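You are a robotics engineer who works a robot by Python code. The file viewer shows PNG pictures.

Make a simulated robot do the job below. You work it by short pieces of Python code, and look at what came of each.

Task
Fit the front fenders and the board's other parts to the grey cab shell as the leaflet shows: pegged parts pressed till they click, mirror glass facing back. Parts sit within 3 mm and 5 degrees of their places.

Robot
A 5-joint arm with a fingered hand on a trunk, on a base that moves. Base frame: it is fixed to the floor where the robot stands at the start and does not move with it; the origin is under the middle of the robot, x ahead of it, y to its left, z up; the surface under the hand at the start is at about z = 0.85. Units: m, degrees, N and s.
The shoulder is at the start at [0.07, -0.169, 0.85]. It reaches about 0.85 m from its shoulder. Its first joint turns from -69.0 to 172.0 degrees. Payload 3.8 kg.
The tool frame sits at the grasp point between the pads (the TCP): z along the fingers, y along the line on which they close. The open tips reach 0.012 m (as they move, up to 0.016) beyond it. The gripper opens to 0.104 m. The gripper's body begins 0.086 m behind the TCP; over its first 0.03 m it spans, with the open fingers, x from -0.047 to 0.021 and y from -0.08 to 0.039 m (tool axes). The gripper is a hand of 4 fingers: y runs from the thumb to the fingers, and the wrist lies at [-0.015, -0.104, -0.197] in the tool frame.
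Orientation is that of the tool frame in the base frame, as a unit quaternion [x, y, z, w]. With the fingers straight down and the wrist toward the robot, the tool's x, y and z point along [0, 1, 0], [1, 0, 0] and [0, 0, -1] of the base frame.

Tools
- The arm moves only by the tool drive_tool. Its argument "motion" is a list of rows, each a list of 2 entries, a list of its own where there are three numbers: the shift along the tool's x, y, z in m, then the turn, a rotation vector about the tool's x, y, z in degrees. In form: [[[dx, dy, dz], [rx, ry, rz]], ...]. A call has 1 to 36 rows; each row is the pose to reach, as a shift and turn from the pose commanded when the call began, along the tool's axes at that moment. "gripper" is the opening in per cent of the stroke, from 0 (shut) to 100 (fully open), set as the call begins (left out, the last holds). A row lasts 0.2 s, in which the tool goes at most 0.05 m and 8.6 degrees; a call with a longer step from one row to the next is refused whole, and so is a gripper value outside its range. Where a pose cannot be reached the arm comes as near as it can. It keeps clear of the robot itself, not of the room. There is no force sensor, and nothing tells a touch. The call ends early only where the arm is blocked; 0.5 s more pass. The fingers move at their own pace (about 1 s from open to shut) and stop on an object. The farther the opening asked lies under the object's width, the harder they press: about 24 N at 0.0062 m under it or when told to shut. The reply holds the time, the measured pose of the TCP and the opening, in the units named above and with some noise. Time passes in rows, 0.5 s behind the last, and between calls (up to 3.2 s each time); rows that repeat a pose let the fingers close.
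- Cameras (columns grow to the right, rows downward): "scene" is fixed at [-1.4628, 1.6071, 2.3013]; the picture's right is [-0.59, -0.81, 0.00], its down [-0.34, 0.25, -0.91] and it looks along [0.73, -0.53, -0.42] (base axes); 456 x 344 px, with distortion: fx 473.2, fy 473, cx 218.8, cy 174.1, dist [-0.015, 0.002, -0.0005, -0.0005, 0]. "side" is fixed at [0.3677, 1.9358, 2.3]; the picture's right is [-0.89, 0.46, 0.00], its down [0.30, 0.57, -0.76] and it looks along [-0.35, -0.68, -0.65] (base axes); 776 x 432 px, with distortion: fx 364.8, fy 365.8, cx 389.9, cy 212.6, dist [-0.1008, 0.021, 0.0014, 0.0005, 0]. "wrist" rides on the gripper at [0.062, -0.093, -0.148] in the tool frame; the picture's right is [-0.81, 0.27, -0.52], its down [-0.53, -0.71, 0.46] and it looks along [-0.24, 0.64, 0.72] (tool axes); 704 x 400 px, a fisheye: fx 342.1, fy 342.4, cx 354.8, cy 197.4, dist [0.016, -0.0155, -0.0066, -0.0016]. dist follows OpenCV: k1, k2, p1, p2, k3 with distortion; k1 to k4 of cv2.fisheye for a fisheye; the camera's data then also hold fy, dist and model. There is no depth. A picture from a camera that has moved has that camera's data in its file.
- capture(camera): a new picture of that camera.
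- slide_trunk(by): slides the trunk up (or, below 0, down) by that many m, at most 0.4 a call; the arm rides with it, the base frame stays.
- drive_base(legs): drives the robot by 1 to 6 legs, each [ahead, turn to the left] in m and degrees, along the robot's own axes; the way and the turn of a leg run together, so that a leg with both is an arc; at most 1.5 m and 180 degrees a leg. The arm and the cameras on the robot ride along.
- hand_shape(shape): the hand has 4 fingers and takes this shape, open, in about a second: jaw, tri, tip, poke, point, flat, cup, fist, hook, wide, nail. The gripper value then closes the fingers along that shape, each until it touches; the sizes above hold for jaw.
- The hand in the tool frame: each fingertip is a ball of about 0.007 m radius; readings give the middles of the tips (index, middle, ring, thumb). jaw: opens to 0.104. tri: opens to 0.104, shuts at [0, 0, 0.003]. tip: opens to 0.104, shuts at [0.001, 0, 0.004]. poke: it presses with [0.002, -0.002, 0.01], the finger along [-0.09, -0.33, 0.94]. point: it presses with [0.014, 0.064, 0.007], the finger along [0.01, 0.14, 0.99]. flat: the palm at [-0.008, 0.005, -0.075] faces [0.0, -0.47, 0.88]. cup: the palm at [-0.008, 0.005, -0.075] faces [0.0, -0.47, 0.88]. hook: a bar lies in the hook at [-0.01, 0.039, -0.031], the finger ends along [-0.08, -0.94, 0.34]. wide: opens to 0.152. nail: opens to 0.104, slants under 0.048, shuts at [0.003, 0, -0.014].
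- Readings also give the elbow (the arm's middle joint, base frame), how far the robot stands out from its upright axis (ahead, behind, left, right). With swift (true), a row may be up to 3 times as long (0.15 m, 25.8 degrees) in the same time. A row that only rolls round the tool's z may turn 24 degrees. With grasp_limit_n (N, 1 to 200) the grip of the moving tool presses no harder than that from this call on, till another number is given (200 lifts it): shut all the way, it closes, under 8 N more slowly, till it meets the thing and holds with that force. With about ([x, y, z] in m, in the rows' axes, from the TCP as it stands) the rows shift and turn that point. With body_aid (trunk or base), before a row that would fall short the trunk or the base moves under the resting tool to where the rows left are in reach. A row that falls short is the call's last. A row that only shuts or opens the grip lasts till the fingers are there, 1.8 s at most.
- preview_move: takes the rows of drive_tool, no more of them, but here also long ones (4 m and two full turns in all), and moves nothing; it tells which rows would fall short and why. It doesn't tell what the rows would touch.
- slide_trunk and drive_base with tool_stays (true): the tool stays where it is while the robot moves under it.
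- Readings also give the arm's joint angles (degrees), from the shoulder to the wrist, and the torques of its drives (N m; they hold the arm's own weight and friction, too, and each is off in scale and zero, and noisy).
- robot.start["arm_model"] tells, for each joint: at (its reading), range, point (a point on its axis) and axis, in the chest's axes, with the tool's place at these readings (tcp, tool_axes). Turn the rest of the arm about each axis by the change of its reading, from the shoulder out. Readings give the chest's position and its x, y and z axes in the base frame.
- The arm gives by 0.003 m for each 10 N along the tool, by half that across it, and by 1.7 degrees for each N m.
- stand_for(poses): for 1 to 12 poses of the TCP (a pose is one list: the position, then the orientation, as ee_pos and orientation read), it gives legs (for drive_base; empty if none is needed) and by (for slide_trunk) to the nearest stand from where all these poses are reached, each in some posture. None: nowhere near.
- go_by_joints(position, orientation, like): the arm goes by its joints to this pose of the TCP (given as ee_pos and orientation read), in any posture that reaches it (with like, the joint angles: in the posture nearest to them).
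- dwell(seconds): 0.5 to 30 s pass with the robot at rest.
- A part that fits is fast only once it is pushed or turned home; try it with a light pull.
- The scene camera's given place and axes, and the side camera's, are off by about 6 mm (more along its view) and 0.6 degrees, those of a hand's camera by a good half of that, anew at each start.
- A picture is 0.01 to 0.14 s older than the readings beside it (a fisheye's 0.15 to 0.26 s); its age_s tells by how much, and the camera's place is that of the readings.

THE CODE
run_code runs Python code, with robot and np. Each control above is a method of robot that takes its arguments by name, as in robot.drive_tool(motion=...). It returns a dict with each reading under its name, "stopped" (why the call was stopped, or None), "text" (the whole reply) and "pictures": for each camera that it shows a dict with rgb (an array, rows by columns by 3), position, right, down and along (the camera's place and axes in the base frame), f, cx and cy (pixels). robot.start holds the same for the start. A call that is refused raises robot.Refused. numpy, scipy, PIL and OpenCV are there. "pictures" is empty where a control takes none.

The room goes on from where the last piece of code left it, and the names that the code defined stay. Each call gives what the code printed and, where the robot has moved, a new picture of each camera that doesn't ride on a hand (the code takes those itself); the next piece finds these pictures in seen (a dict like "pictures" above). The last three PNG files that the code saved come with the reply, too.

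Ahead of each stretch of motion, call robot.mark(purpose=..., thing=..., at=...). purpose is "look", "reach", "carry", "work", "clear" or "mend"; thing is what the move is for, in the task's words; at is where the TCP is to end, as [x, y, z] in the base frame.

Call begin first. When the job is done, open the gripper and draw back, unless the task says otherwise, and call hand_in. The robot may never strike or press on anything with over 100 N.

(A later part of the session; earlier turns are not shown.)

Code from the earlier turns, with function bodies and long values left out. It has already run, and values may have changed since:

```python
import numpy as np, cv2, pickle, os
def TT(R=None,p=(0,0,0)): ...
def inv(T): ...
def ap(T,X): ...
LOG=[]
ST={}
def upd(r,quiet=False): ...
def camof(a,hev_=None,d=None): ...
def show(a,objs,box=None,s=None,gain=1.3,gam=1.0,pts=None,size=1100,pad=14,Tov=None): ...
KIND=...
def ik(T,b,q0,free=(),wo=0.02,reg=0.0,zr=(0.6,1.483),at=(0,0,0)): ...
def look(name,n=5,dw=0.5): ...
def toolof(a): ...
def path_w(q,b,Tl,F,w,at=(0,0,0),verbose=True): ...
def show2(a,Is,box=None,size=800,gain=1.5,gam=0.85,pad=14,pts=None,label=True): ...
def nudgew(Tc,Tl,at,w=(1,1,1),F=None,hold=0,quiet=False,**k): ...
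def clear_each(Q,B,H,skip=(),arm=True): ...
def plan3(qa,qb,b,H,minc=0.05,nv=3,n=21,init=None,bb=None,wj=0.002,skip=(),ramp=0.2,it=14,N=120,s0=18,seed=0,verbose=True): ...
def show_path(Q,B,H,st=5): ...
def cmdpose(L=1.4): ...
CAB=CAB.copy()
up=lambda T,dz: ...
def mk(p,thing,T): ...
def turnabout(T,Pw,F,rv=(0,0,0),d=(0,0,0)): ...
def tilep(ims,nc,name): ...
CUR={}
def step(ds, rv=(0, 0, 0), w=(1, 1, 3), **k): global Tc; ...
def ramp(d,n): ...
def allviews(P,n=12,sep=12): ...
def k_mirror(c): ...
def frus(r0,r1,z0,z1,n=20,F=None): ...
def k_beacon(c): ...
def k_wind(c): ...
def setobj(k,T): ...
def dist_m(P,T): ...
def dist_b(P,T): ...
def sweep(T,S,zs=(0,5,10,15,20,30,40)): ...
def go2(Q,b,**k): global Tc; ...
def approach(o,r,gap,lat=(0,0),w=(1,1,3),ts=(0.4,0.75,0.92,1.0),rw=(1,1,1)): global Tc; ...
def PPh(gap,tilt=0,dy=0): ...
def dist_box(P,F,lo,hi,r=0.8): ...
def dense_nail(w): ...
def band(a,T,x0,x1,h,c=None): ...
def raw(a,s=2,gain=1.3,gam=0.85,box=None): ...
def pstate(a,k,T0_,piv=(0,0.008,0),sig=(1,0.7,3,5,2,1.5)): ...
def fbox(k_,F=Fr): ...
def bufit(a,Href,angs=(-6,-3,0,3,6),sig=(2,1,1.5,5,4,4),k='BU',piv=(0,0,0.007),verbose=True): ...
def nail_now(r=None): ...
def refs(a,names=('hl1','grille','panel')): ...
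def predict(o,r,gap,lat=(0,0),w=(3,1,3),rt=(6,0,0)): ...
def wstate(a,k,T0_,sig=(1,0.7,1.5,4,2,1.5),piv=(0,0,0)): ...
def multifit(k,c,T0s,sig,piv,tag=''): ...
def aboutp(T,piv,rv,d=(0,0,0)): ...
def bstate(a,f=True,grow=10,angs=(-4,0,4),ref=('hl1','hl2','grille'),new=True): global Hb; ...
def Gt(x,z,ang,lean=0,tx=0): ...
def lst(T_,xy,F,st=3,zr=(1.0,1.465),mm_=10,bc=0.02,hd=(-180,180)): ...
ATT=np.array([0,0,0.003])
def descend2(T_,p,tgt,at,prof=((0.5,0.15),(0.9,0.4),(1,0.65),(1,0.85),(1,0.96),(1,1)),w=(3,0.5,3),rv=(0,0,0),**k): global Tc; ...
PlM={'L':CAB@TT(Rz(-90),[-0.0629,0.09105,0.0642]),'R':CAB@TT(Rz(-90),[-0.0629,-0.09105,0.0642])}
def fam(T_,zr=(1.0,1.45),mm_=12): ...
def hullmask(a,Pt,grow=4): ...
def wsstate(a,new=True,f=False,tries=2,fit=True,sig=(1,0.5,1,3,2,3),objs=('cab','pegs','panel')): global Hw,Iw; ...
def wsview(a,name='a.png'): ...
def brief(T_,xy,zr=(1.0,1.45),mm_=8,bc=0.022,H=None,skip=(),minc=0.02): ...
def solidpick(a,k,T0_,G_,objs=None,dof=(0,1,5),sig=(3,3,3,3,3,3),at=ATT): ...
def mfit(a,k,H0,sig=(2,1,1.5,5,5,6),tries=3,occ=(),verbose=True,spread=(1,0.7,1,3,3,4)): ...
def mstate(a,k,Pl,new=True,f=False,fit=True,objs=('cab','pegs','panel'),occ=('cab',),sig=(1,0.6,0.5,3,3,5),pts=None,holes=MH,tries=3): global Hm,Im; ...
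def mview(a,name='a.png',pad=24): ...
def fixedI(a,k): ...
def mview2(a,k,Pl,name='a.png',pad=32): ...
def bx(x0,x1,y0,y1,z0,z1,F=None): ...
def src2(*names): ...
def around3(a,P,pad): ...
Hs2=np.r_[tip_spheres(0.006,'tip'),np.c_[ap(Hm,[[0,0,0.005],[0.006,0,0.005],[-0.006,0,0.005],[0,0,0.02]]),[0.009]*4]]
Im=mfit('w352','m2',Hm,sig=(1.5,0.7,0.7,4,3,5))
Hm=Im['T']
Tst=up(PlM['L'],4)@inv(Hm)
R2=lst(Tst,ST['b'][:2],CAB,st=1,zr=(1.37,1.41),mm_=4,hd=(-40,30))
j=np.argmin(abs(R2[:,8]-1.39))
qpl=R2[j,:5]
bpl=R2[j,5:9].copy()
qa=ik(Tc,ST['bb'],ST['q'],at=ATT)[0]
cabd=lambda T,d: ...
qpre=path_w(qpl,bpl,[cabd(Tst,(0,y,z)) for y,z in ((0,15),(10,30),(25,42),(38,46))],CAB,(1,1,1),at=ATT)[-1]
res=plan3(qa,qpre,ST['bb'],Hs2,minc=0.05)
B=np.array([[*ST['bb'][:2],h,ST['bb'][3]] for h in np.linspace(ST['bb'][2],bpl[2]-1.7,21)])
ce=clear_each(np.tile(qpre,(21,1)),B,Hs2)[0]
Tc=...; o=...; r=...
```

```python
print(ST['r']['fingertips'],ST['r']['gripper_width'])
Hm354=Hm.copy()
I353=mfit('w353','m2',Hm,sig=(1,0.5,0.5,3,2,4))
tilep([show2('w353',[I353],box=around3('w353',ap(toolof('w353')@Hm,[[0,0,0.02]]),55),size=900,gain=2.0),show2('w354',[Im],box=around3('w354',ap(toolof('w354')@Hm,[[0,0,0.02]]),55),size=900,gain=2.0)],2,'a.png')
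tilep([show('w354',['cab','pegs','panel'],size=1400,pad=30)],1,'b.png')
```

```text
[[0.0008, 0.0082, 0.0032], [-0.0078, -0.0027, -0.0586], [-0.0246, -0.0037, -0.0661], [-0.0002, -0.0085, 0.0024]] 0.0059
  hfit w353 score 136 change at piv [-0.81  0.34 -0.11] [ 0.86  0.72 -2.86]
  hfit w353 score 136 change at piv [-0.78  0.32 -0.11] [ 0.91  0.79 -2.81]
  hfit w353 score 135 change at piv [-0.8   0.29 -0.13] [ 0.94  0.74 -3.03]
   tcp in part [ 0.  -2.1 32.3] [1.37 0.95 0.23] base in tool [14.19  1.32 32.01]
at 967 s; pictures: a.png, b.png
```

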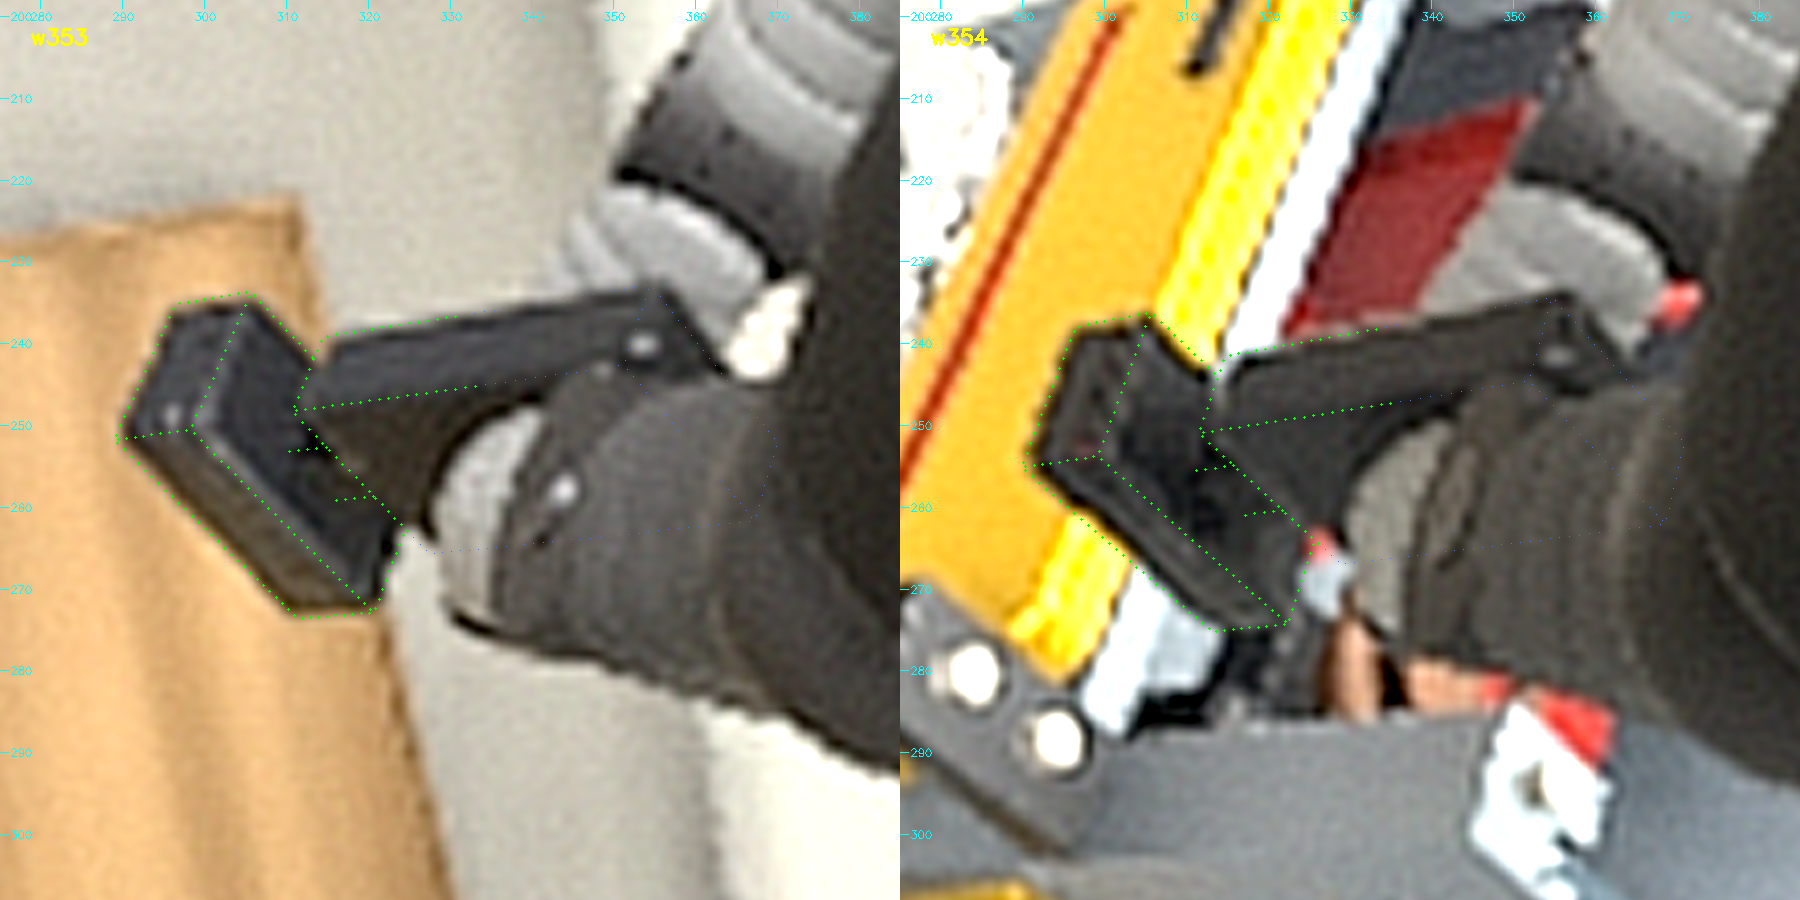

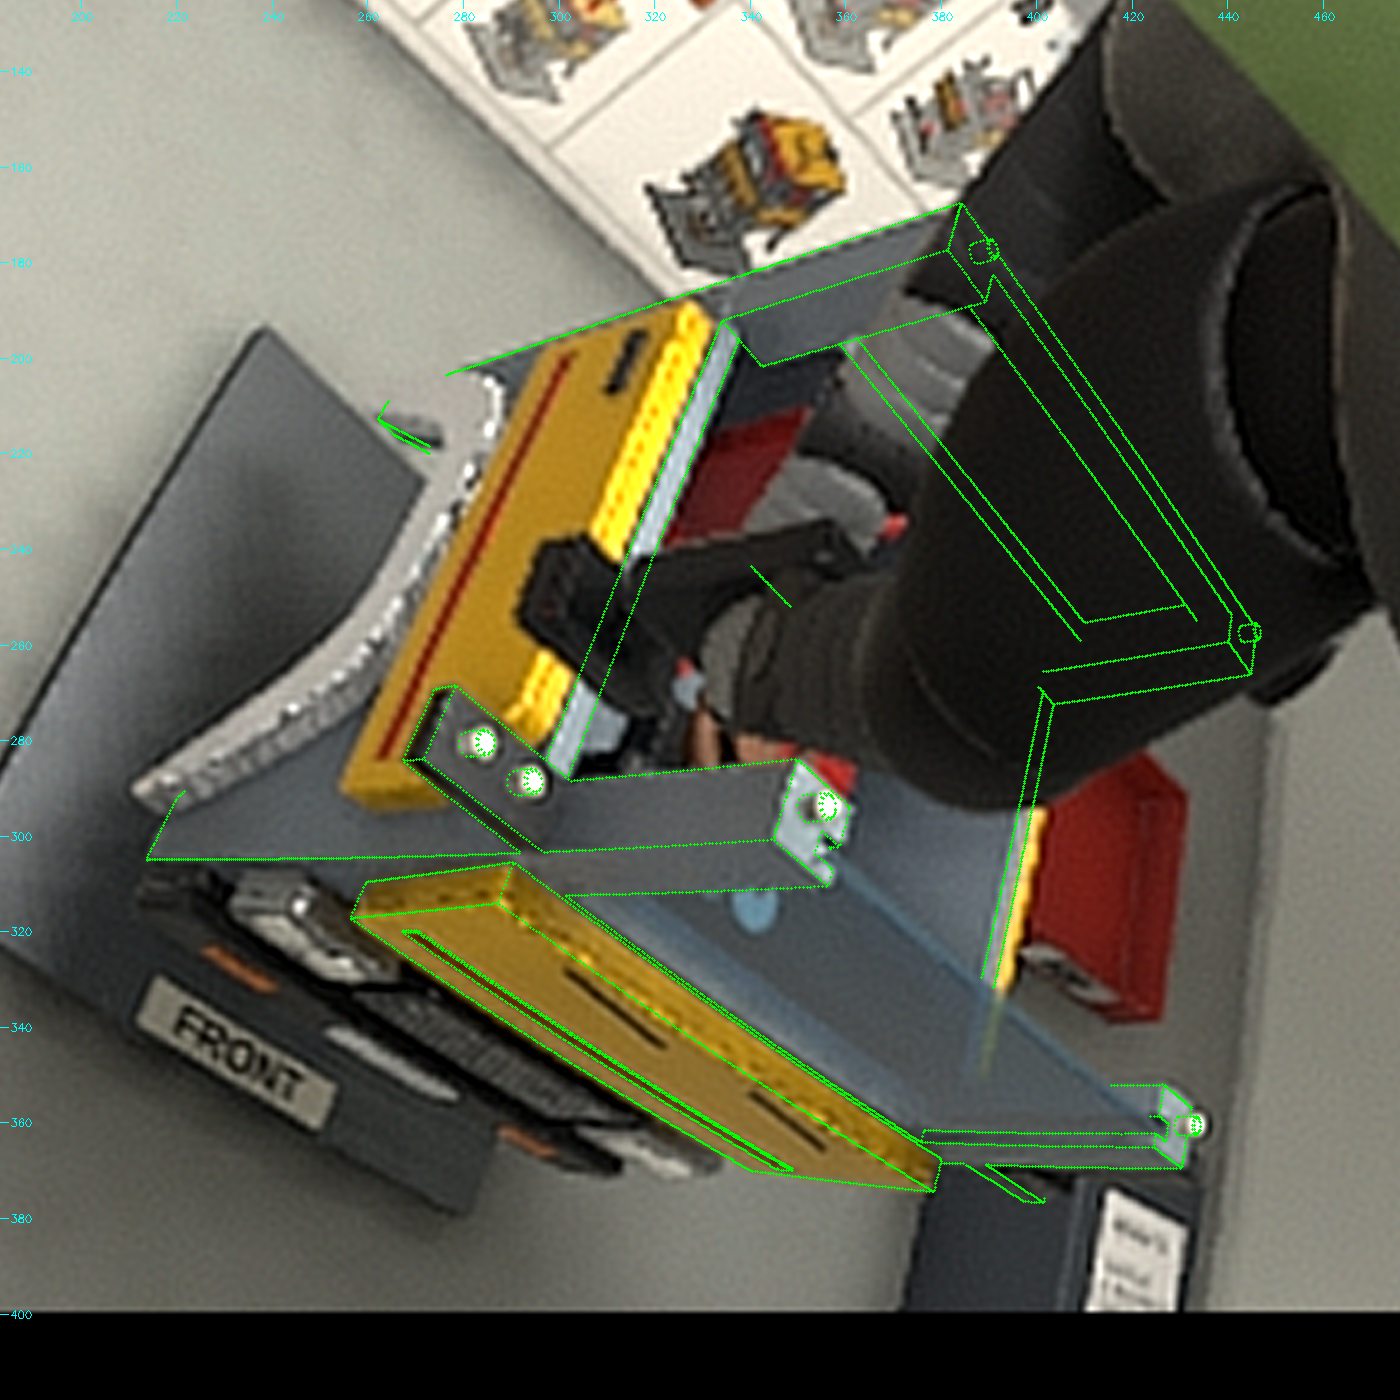

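```python
for w in [(1,1.5,1.5)]: predict(o,r,10,w=w,rt=(0,0,0)); predict(o,r,0,w=w,rt=(0,0,0))
Tk=Tc.copy(); Pp=ap(Tk,CUR['at']); d_=np.array([0,0.3,10.5])-o.mean(0)
Tc=nudgew(Tc,[turnabout(Tk,Pp,CAB,rv=-r*u,d=d_*[u,u,v]) for u,v in ((0.3,0.25),(0.65,0.55),(0.88,0.8),(0.98,0.94),(1,1))],CUR['at'],w=(1,1.5,1.5),F=CAB)
o,r=mstate('w355','m2',PlM['L'],sig=(1,0.5,0.3,3,2,4)); base_=LOG[-2:]; print(ST['r']['fingertips'])
mview('w355',pad=34)
```

```text
gap 10 [[-0.0, -0.1, 10.1], [0.0, -0.1, 10.0]] [ 0.5 -0.1  0.2] [ 17.8  11.6 118.9 -92.6 -20.4]
gap 0 [[-0.0, -0.1, 0.1], [0.0, -0.1, -0.0]] [ 0.6 -0.1  0.2] [ 16.7  11.6 118.1 -90.7 -20.2]
end q [ 17.8  11.6 119.  -92.7 -20.4] mm 0.00 deg [ 0.48 -0.06  0.17]
nudge t 968.8 None w 0.0058 tq [10.39  3.1   7.15  0.91  0.05] []
cam w355 coarse 0.72 [-1.4 -0.1  0.3 -2.1 -1.5 -1.1] [556, 172, 343]
  hfit w355 score 101 change at piv [-0.07  0.13 -0.02] [-0.43  0.51  0.42]
  hfit w355 score 100 change at piv [-0.02  0.14 -0.  ] [-0.47  0.43  0.15]
  hfit w355 score 100 change at piv [-0.06  0.13 -0.01] [-0.45  0.48  0.33]
   tcp in part [-0.8 -1.9 32.1] [ 2.69  1.13 -3.03] base in tool [13.33  0.42 32.28]
w355 holes (cab axes) [[-0.16, 1.7, 10.11], [-0.03, 1.7, 9.89]] deg [1.08 0.5  0.65] cmd-cam [-1.2 -0.7  1.1] w 0.0058 F 
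[[0.0008, 0.0082, 0.0032], [-0.0078, -0.0027, -0.0586], [-0.0246, -0.0037, -0.0661], [0.0002, -0.0081, 0.0034]]
at 969 s; pictures: scene, side, a.png
```

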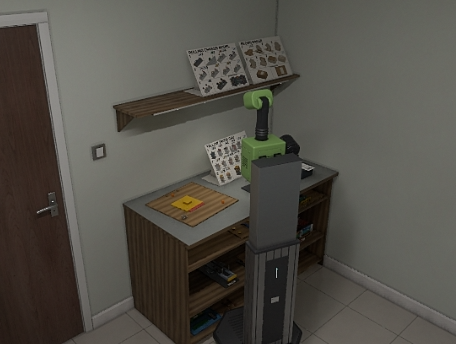

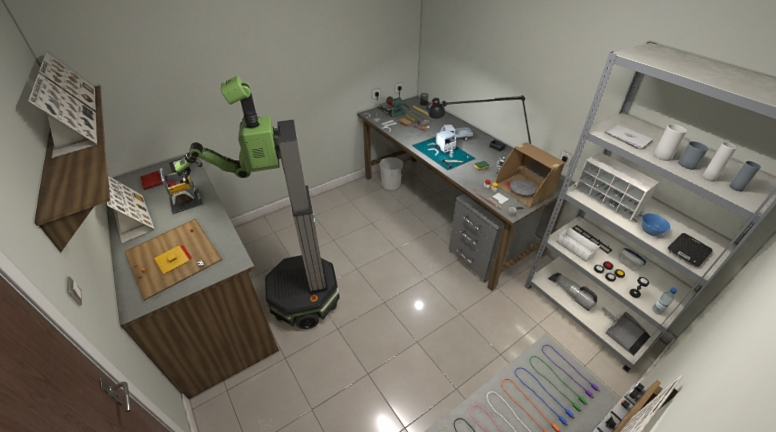

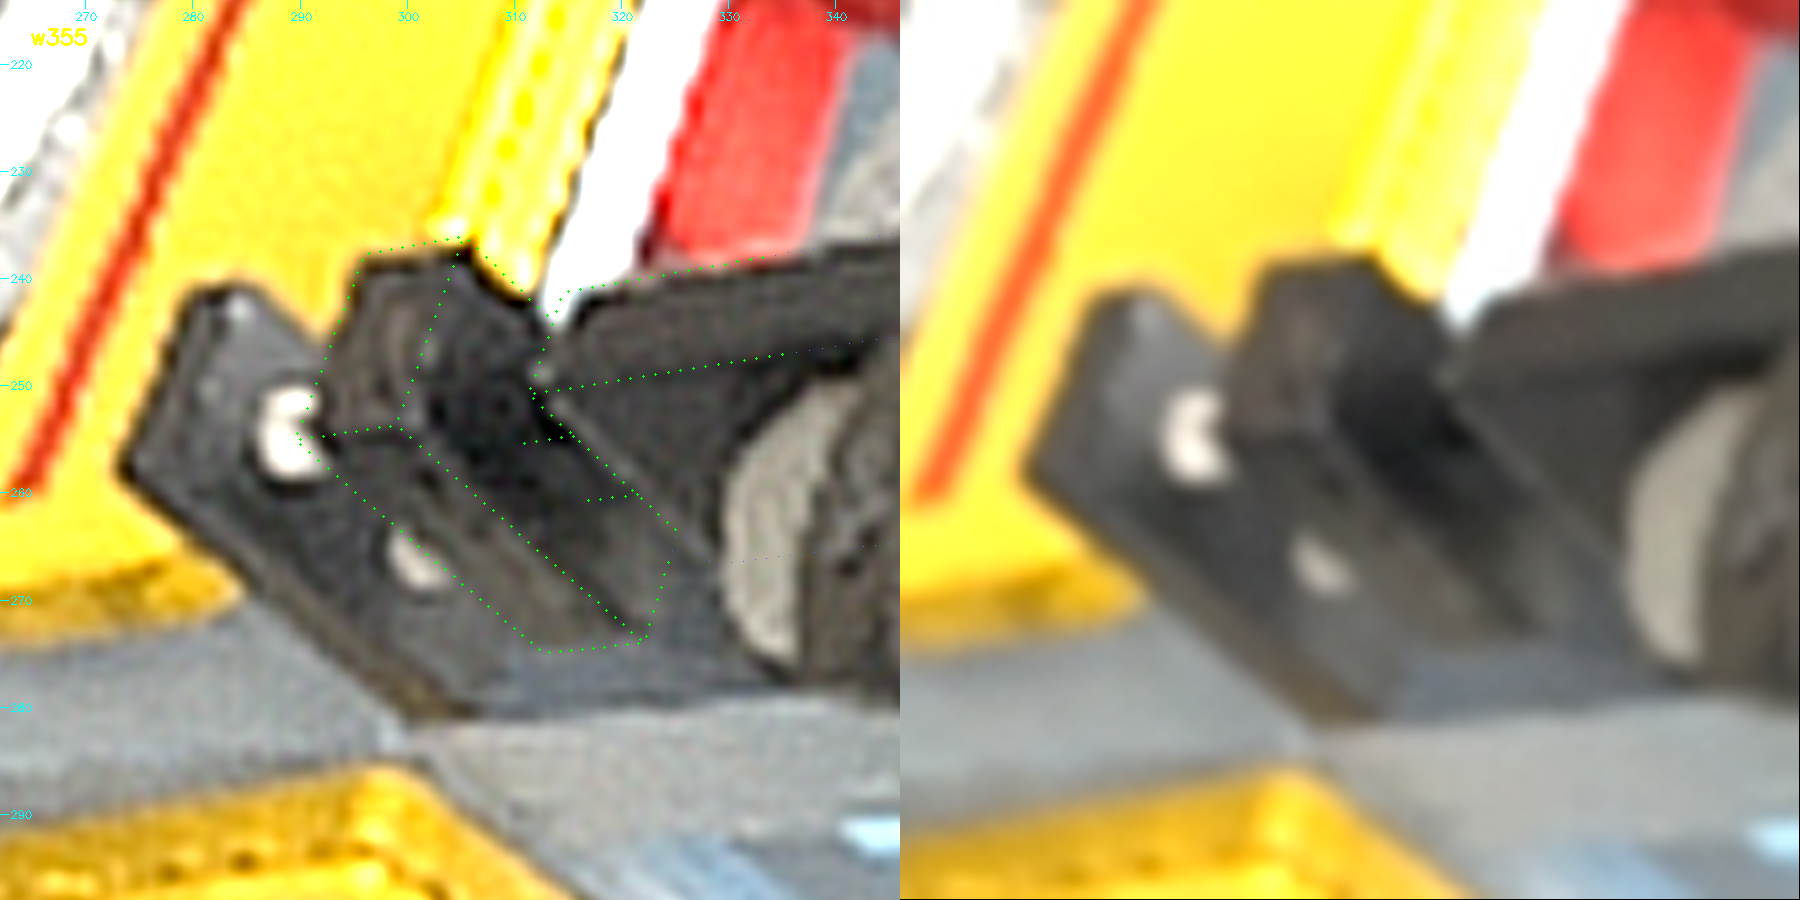

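```python
approach(o,r,5.2,w=(1,1.5,1.5))
o,r=mstate('w356','m2',PlM['L'],fit=False,f=True); Im=fixedI('w356','m2'); mview('w356',pad=30)
```

```text
end q [ 16.9  11.9 118.8 -91.1 -19.7] mm 0.00 deg [ 1.01 -0.12  0.36]
nudge t 970.4 None w 0.0057 tq [10.46  2.26  6.9   0.91  0.03] []
cam w356 coarse 0.70 [-1.4 -0.3  0.   0.8  0.9  0.1] [528, 179, 354]
w356 holes (cab axes) [[-0.31, 0.01, 5.76], [-0.28, 0.01, 5.56]] deg [ 1.02 -0.4   0.15] cmd-cam [-0.7 -0.7  0.7] w 0.0051 F [ 0.1  0.2 -0.2]
at 971 s; pictures: scene, side, a.png
```

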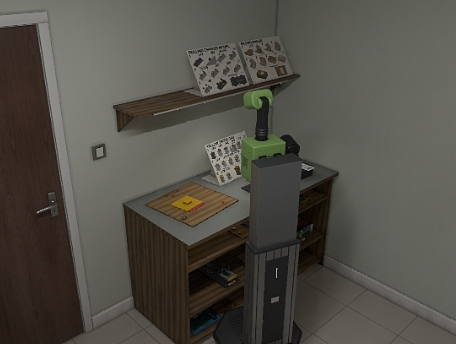

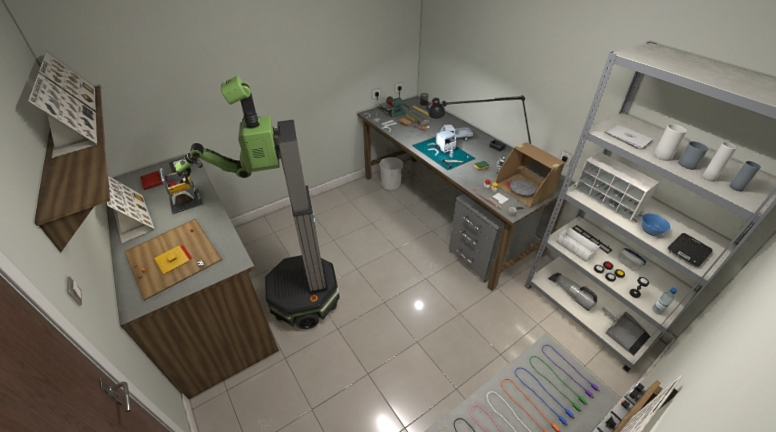

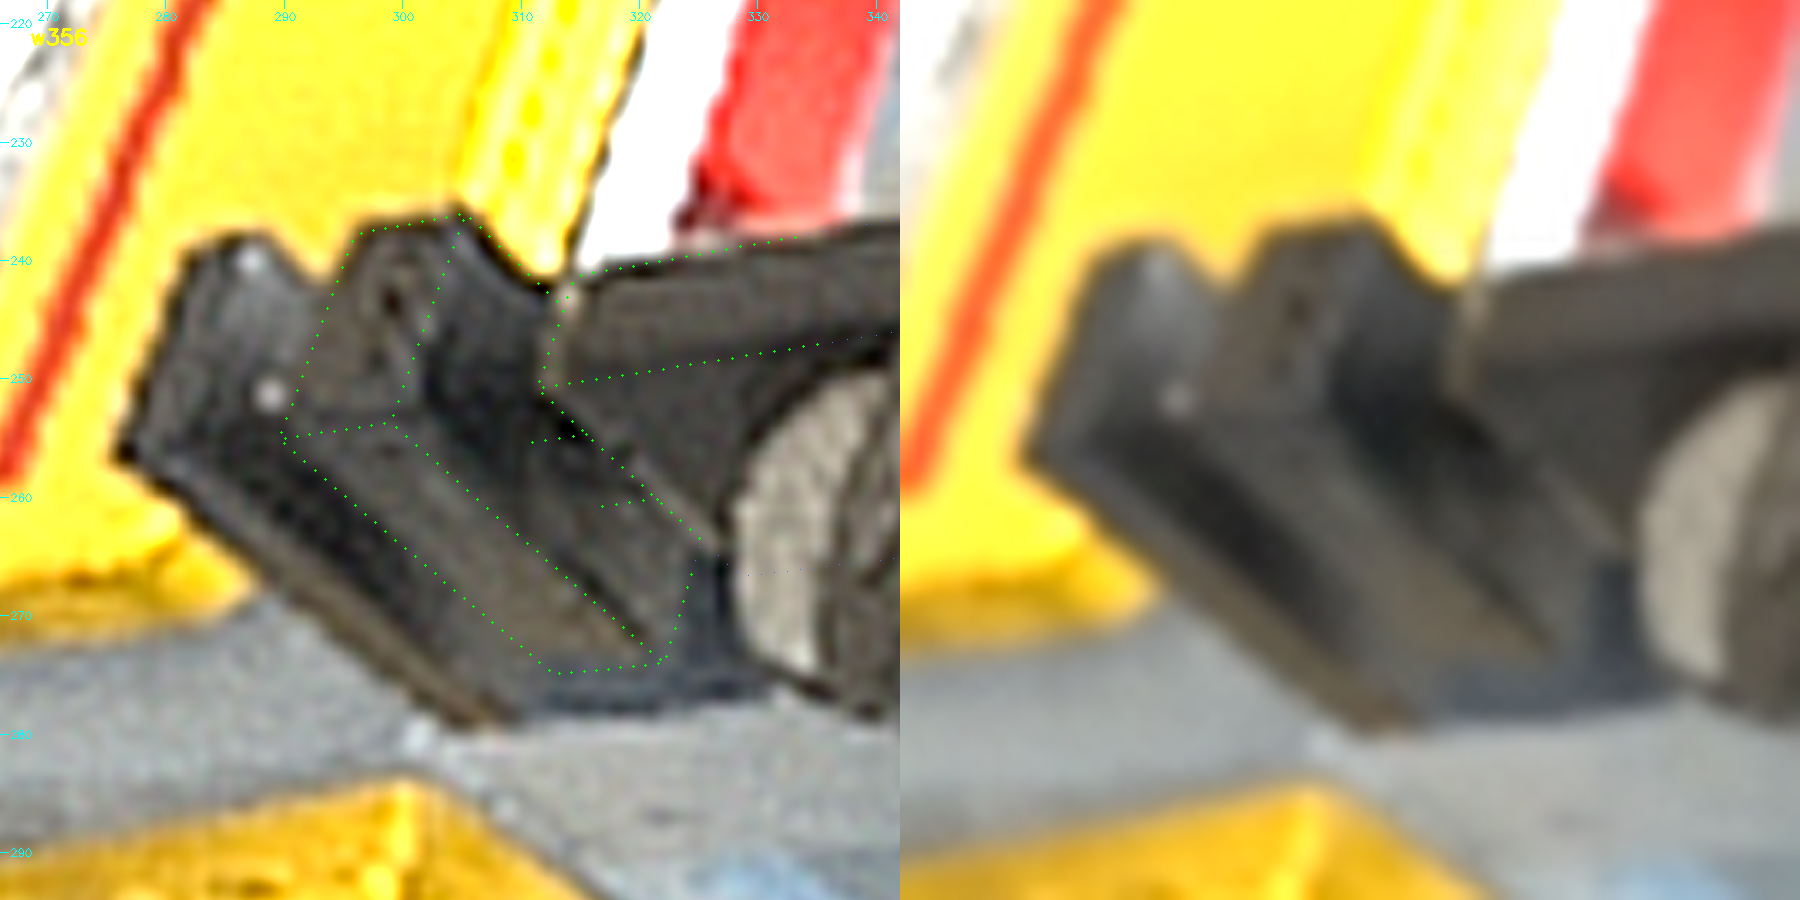

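```python
print(ST['r']['fingertips'])
Hm355=Hm.copy()
o,r=mstate('w356','m2',PlM['L'],new=False,fit=True,sig=(0.7,0.5,0.3,2,1.5,2)); mview('w356',pad=40)
```

```text
[[0.0008, 0.0082, 0.0032], [-0.0078, -0.0027, -0.0586], [-0.0246, -0.0037, -0.0661], [0.0002, -0.0081, 0.0034]]
cam w356 coarse 0.70 [-1.4 -0.3  0.   0.8  0.9  0.1] [528, 179, 354]
  hfit w356 score 102 change at piv [-0.2  -0.1  -0.06] [ 0.64  0.48 -1.91]
  hfit w356 score 102 change at piv [-0.19 -0.11 -0.06] [ 0.66  0.52 -1.85]
  hfit w356 score 101 change at piv [-0.2  -0.11 -0.06] [ 0.65  0.45 -1.91]
   tcp in part [-0.6 -1.8 32.2] [ 2.05  0.67 -1.12] base in tool [13.79  0.65 32.13]
w356 holes (cab axes) [[0.14, 0.46, 5.77], [-0.22, 0.47, 5.46]] deg [ 1.51 -1.02 -1.76] cmd-cam [-0.7 -0.7  0.7] w 0.0051 F
at 971 s; pictures: a.png
```

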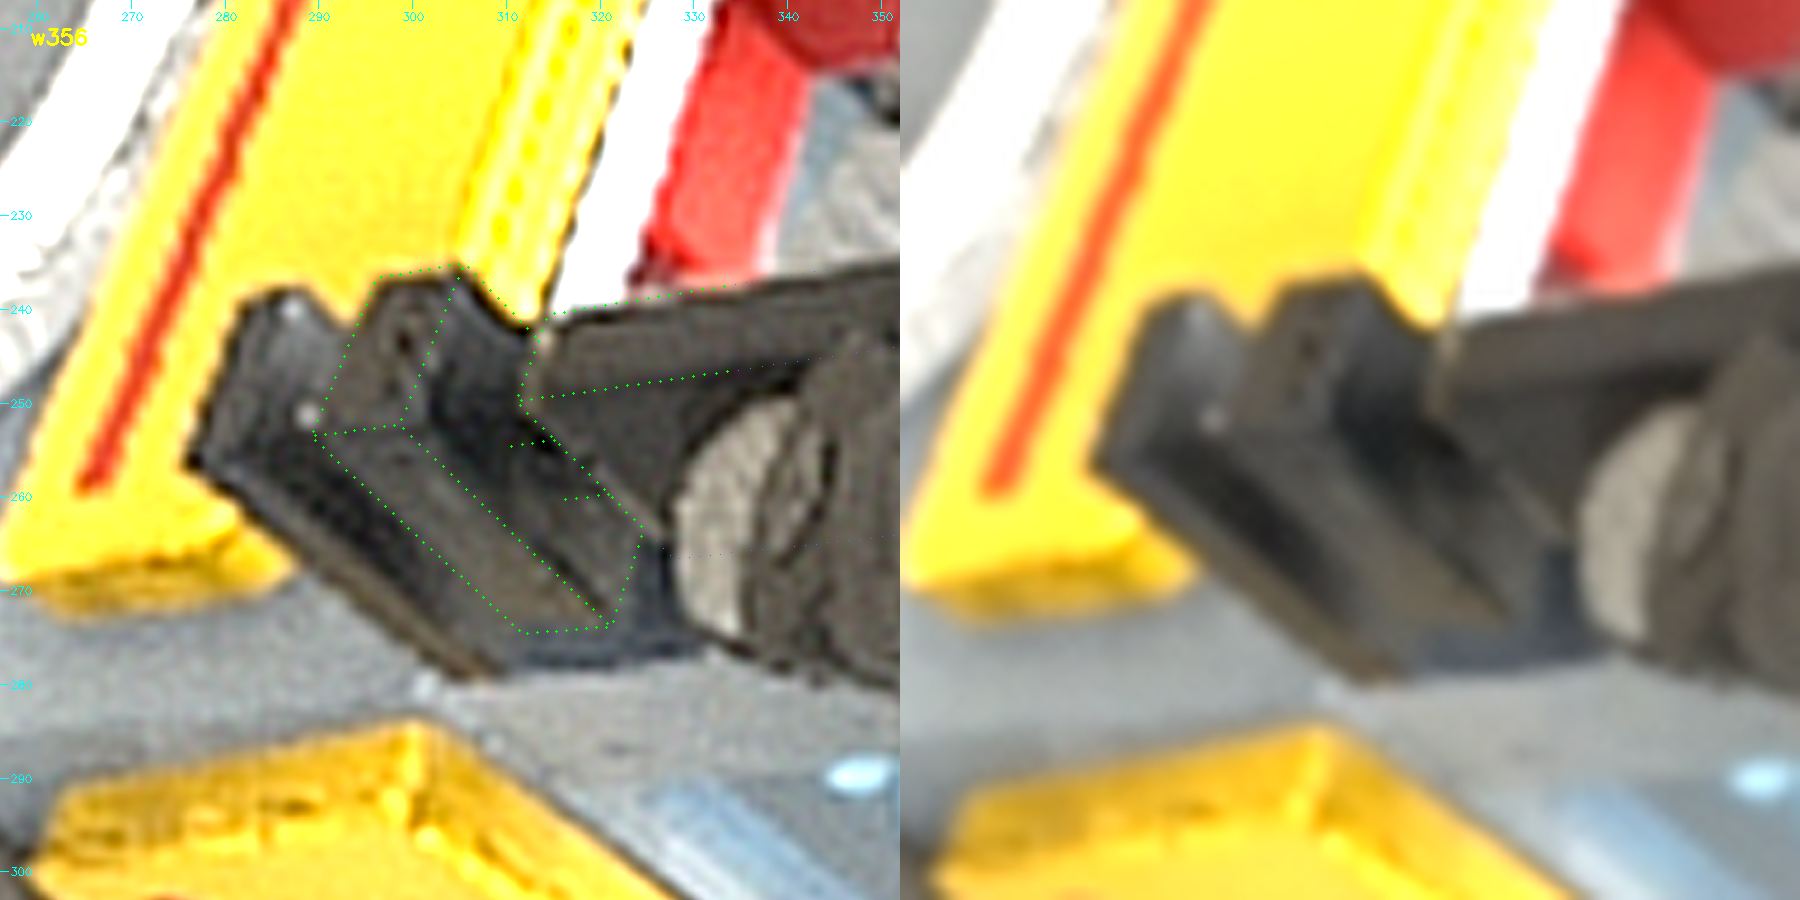

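```python
base_=LOG[-2:]
mk('work','left mirror',up(Tc,-6))
step([[0.05,-0.35,-1.0],[0.05,-0.35,-2.4],[0.05,-0.35,-3.9]],rv=(0,0,0.6),w=(1,1.5,1.5))
o,r=mstate('w357','m2',PlM['L'],fit=False,f=True); Im=fixedI('w357','m2'); mview('w357',pad=30)
```

```text
end q [ 16.4  11.8 118.5 -90.1 -20.2] mm 0.00 deg [-0.34  0.04 -0.12]
nudge t 971.7 None w 0.0051 tq [9.14 2.53 5.99 0.66 0.11] []
cam w357 coarse 0.71 [-1.4  0.2  0.1 -1.4  0.1 -0.4] [513, 184, 355]
w357 holes (cab axes) [[-0.47, -0.27, 2.82], [-0.73, -0.26, 2.61]] deg [ 1.02 -0.73 -1.29] cmd-cam [-0.3 -0.4 -0.4] w 0.0051 F [ 0.4 -0.6 -3. ]
at 972 s; pictures: scene, side, a.png
```

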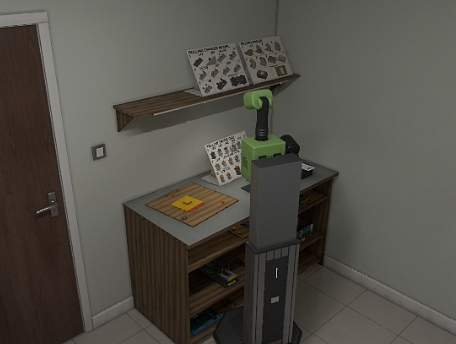

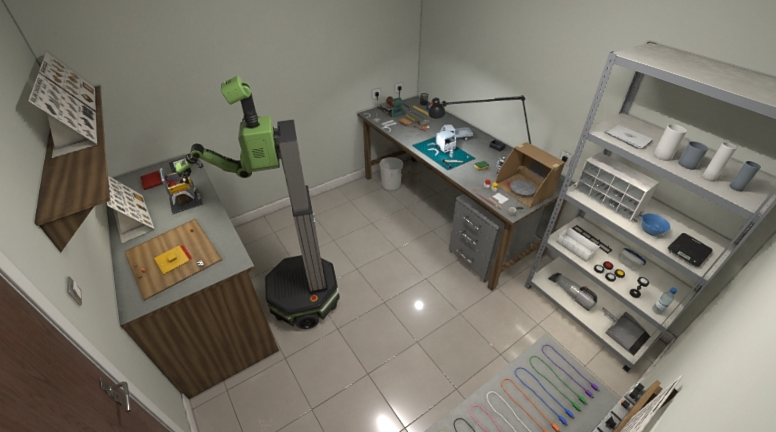

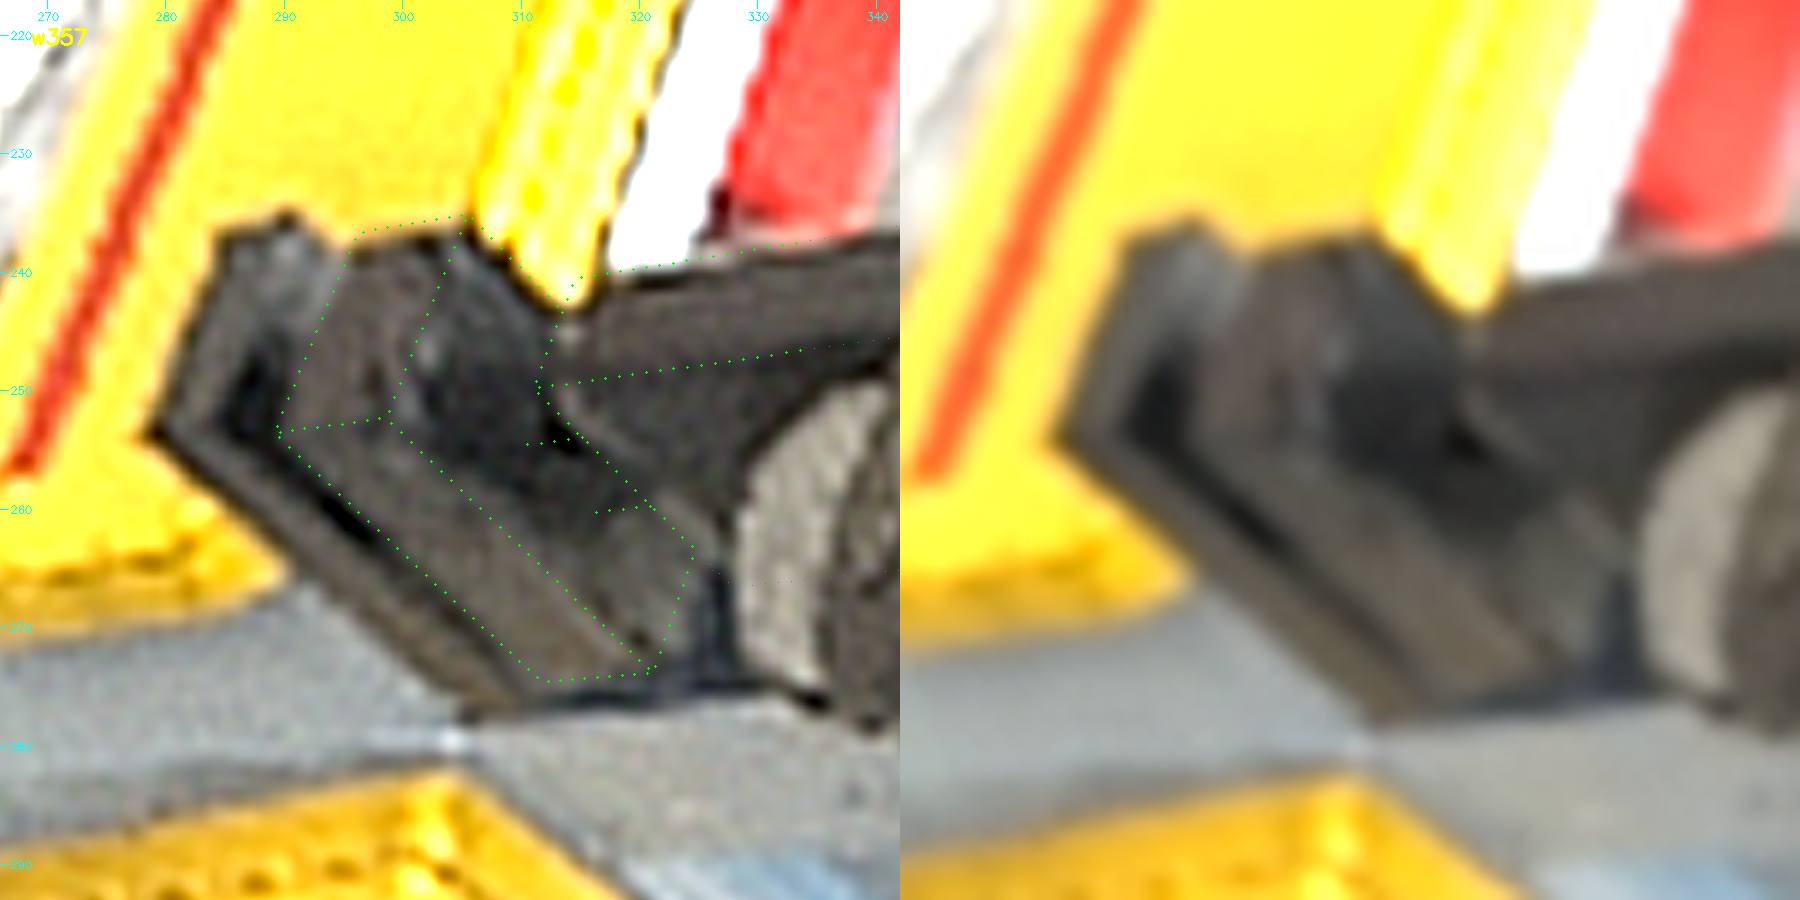

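```python
Hm356=Hm.copy()
o,r=mstate('w357','m2',PlM['L'],new=False,fit=True,sig=(0.7,0.5,0.7,2,1.5,2)); mview('w357',pad=40)
print(KIND['pegs'][1]); src2('k_pegs') if 'k_pegs' in globals() else print(KIND['pegs'][0])
print('view dir',(CAB[:3,:3].T@(PlM['L'][:3,3]-camof('w357')['position'])*1000).round(0))
```

```text
cam w357 coarse 0.71 [-1.4  0.2  0.1 -1.4  0.1 -0.4] [513, 184, 355]
  hfit w357 score 99 change at piv [0.13 0.   0.28] [-0.05 -0.46 -0.57]
  hfit w357 score 98 change at piv [0.14 0.   0.3 ] [-0.05 -0.44 -0.52]
  hfit w357 score 97 change at piv [ 0.15 -0.    0.31] [-0.03 -0.46 -0.55]
   tcp in part [-0.7 -1.8 31.9] [ 2.09  1.14 -0.56] base in tool [13.32  0.65 32.05]
w357 holes (cab axes) [[-0.44, -0.66, 3.05], [-0.82, -0.65, 2.93]] deg [ 0.57 -0.67 -1.86] cmd-cam [-0.3 -0.4 -0.4] w 0.0051 F 
{'r': 2.05, 'h': 4.3, 'ch': 0.3, 'trx': np.float64(62.98805922470469), 'tfx': np.float64(-61.85327253250573), 'tfy': np.float64(69.92212328559387), 'sx': np.float64(32.122368273353175), 'so': np.float64(42.472519160395244), 'si': np.float64(20.77027481664024), 'mx': np.float64(-62.87653976258829), 'mo': np.float64(96.91136383612408), 'mi': np.float64(85.24555451028239), 'dx': np.float64(-44.33958961418532), 'dl': np.float64(40.06262568942458), 'dr': np.float64(-23.68780372024804), 'py': np.float64(47.88270145208714), 'pz': np.float64(38.99496939612521), 'gy': np.float64(22.026174967756397), 'gz': np.float64(-17.411216237772276), 'hi': np.float64(48.07378722377596), 'ho': np.float64(64.13542323655253), 'hz': np.float64(-17.27414780221718), 'by': np.float64(49.89878329150643), 'bz': np.float64(-51.31039684029387), 'd1x': -38.0, 'd1z': 26.7, 'd2x': 27.7, 'd2z': 38.3, 'f1x': -21.2, 'f1z': -7.3, 'f2x': 23.7, 'f2z': -1.9, 'try': np.float64(66.87906519718379)}
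<function pegsK at 0x7f7298d454e0>
view dir [ 100. -122. -142.]
at 972 s; pictures: a.png
```

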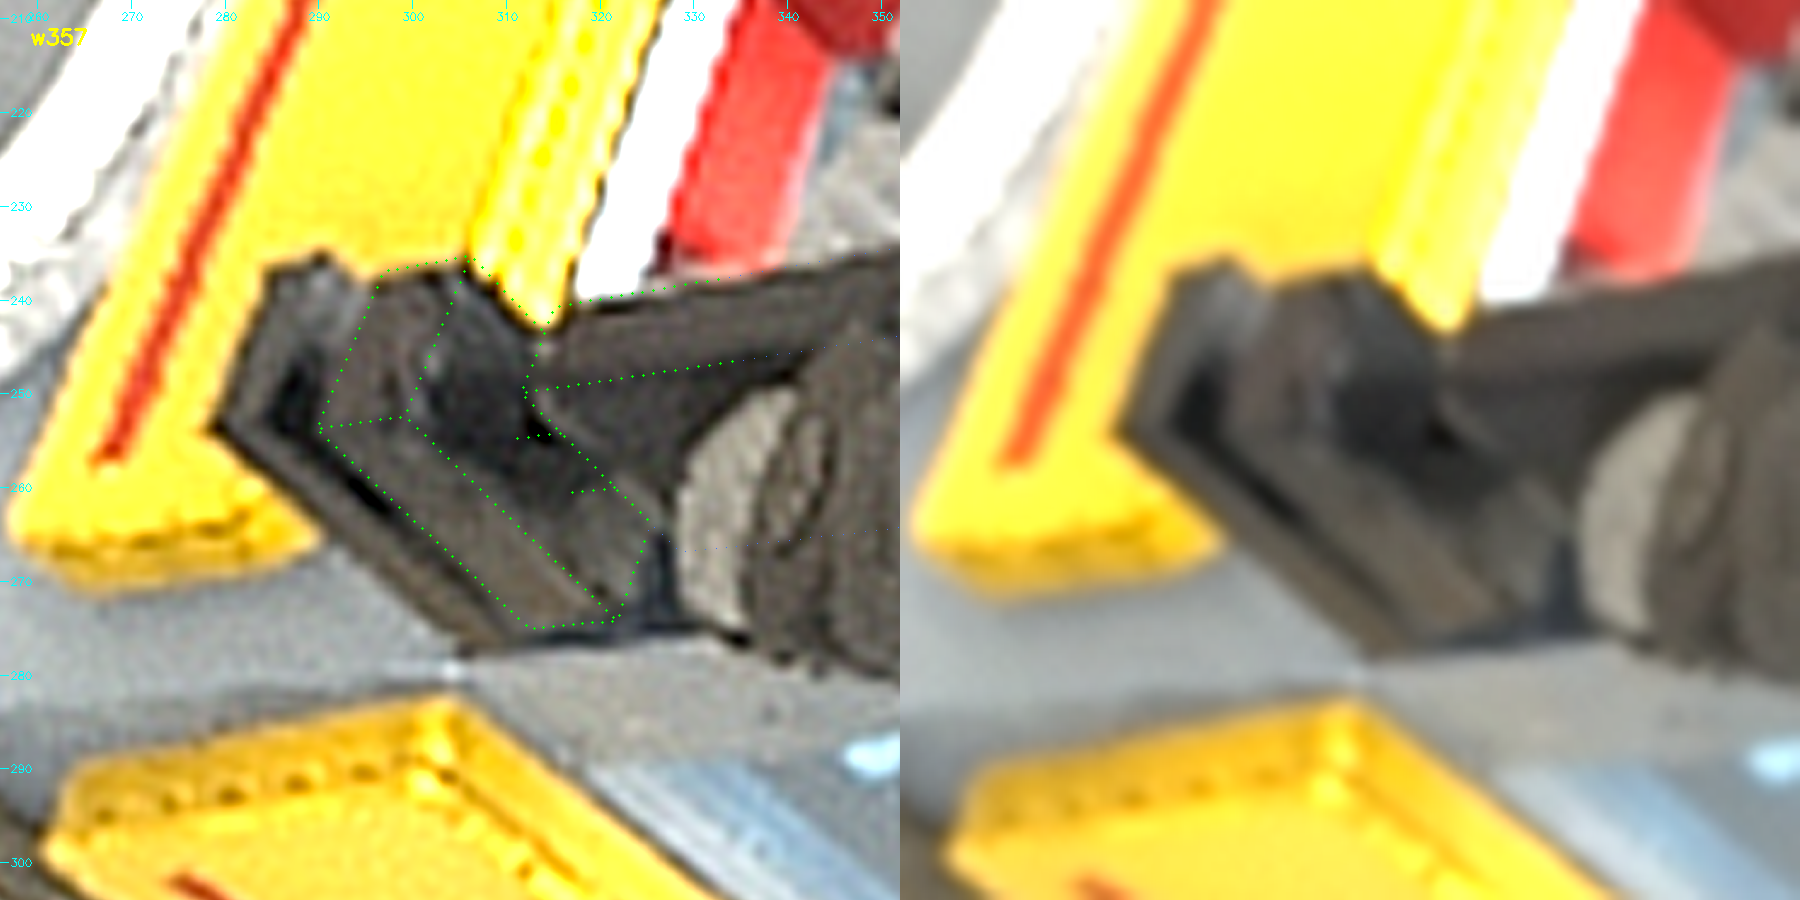

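```python
step([[0.7,0.5,0.6],[0.9,0.6,-0.4],[0.9,0.6,-1.8]],rv=(0,0,0.8),w=(1,1.5,1.5))
o,r=mstate('w358','m2',PlM['L'],fit=True,f=True,sig=(0.7,0.5,0.7,2,1.5,2)); mview('w358',pad=34)
```

```text
end q [ 16.1  11.6 118.3 -89.5 -21. ] mm 0.00 deg [-0.36  0.04 -0.13]
nudge t 973.3 None w 0.0051 tq [9.57 2.54 7.21 0.73 0.06] []
cam w358 coarse 0.71 [-1.4  0.3  0.1 -0.6  1.6  0.3] [508, 151, 351]
  hfit w358 score 93 change at piv [-0.13  0.2   0.16] [ 0.45 -1.51  0.44]
  hfit w358 score 92 change at piv [-0.14  0.23  0.18] [ 0.37 -1.48  0.53]
  hfit w358 score 91 change at piv [-0.11  0.22  0.18] [ 0.41 -1.51  0.43]
   tcp in part [-0.6 -2.  31.8] [ 1.64  2.63 -1.03] base in tool [12.62  1.12 32.22]
w358 holes (cab axes) [[0.71, -1.33, -0.32], [0.54, -1.33, -0.06]] deg [-1.29 -1.25 -0.81] cmd-cam [-0.1  0.2  1.2] w 0.0051 F [-1.2 -0.1 -0.2]
at 974 s; pictures: scene, side, a.png
```

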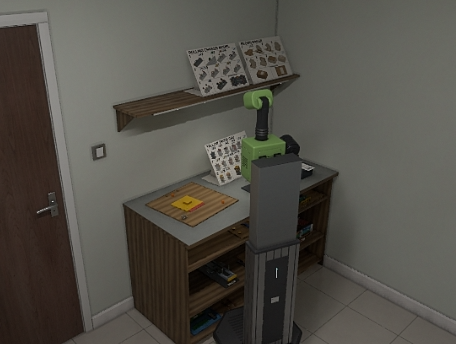

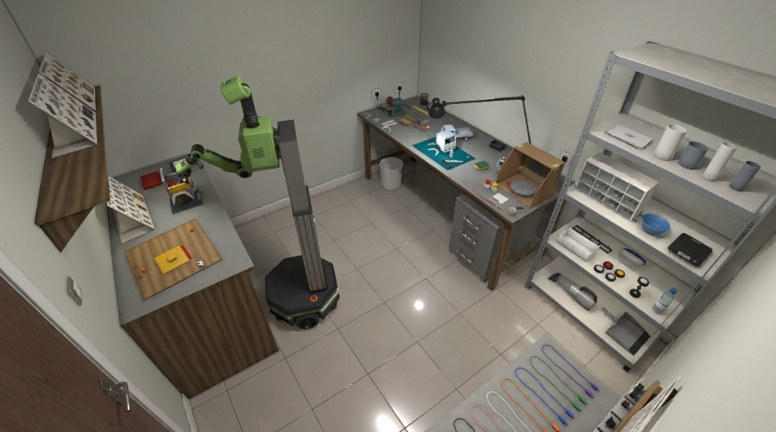

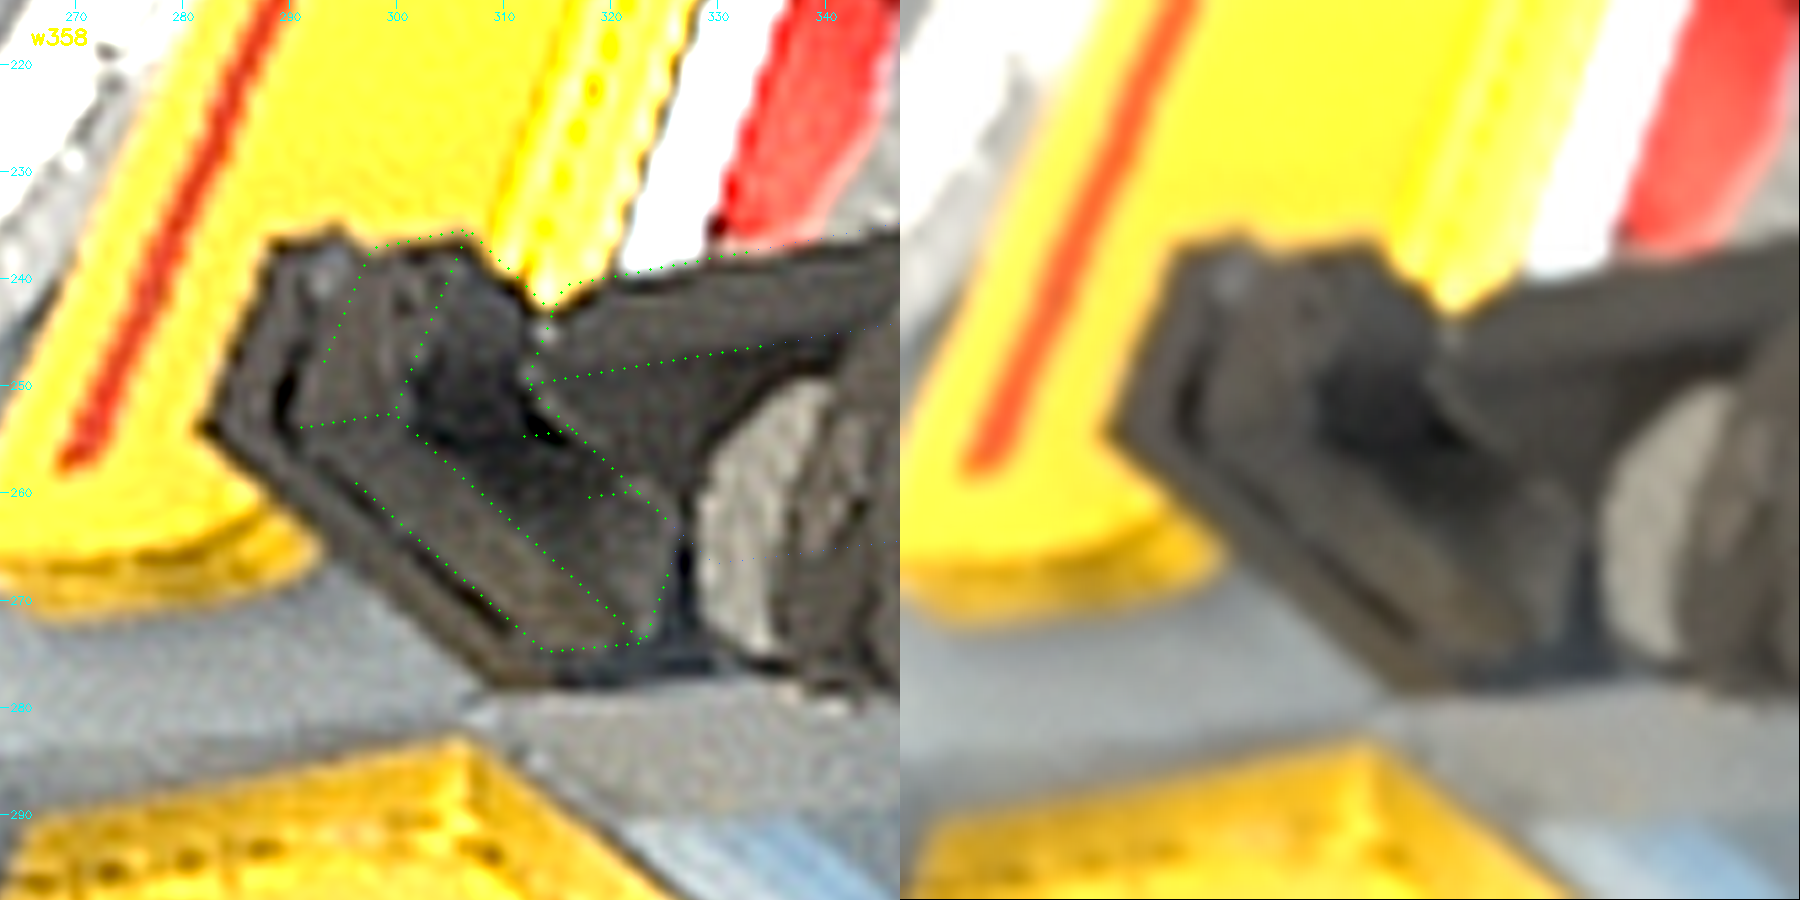

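```python
base_=LOG[-2:]
step([[0,0,-2.5],[0,0,-5],[0,0,-7]],w=(1,1.5,1.5))
o,r=mstate('w359','m2',PlM['L'],fit=False,f=True); mview2('w359','m2',PlM['L'],pad=40)
```

```text
end q [ 15.4  11.6 117.7 -88.2 -20.8] mm 0.00 deg [ 0.1  -0.01  0.04]
nudge t 974.5 None w 0.005 tq [6.33 1.04 4.41 0.05 0.2 ] []
cam w359 coarse 0.71 [-2.1  1.2  0.5 -1.5  1.8  0.7] [490, 168, 353]
w359 holes (cab axes) [[1.54, -1.27, -2.22], [1.39, -1.26, -1.96]] deg [-1.29 -1.49 -0.72] cmd-cam [-0.8  0.1 -3.9] w 0.005 F [ 1.5  2.  -7.5]
at 975 s; pictures: scene, side, a.png
```

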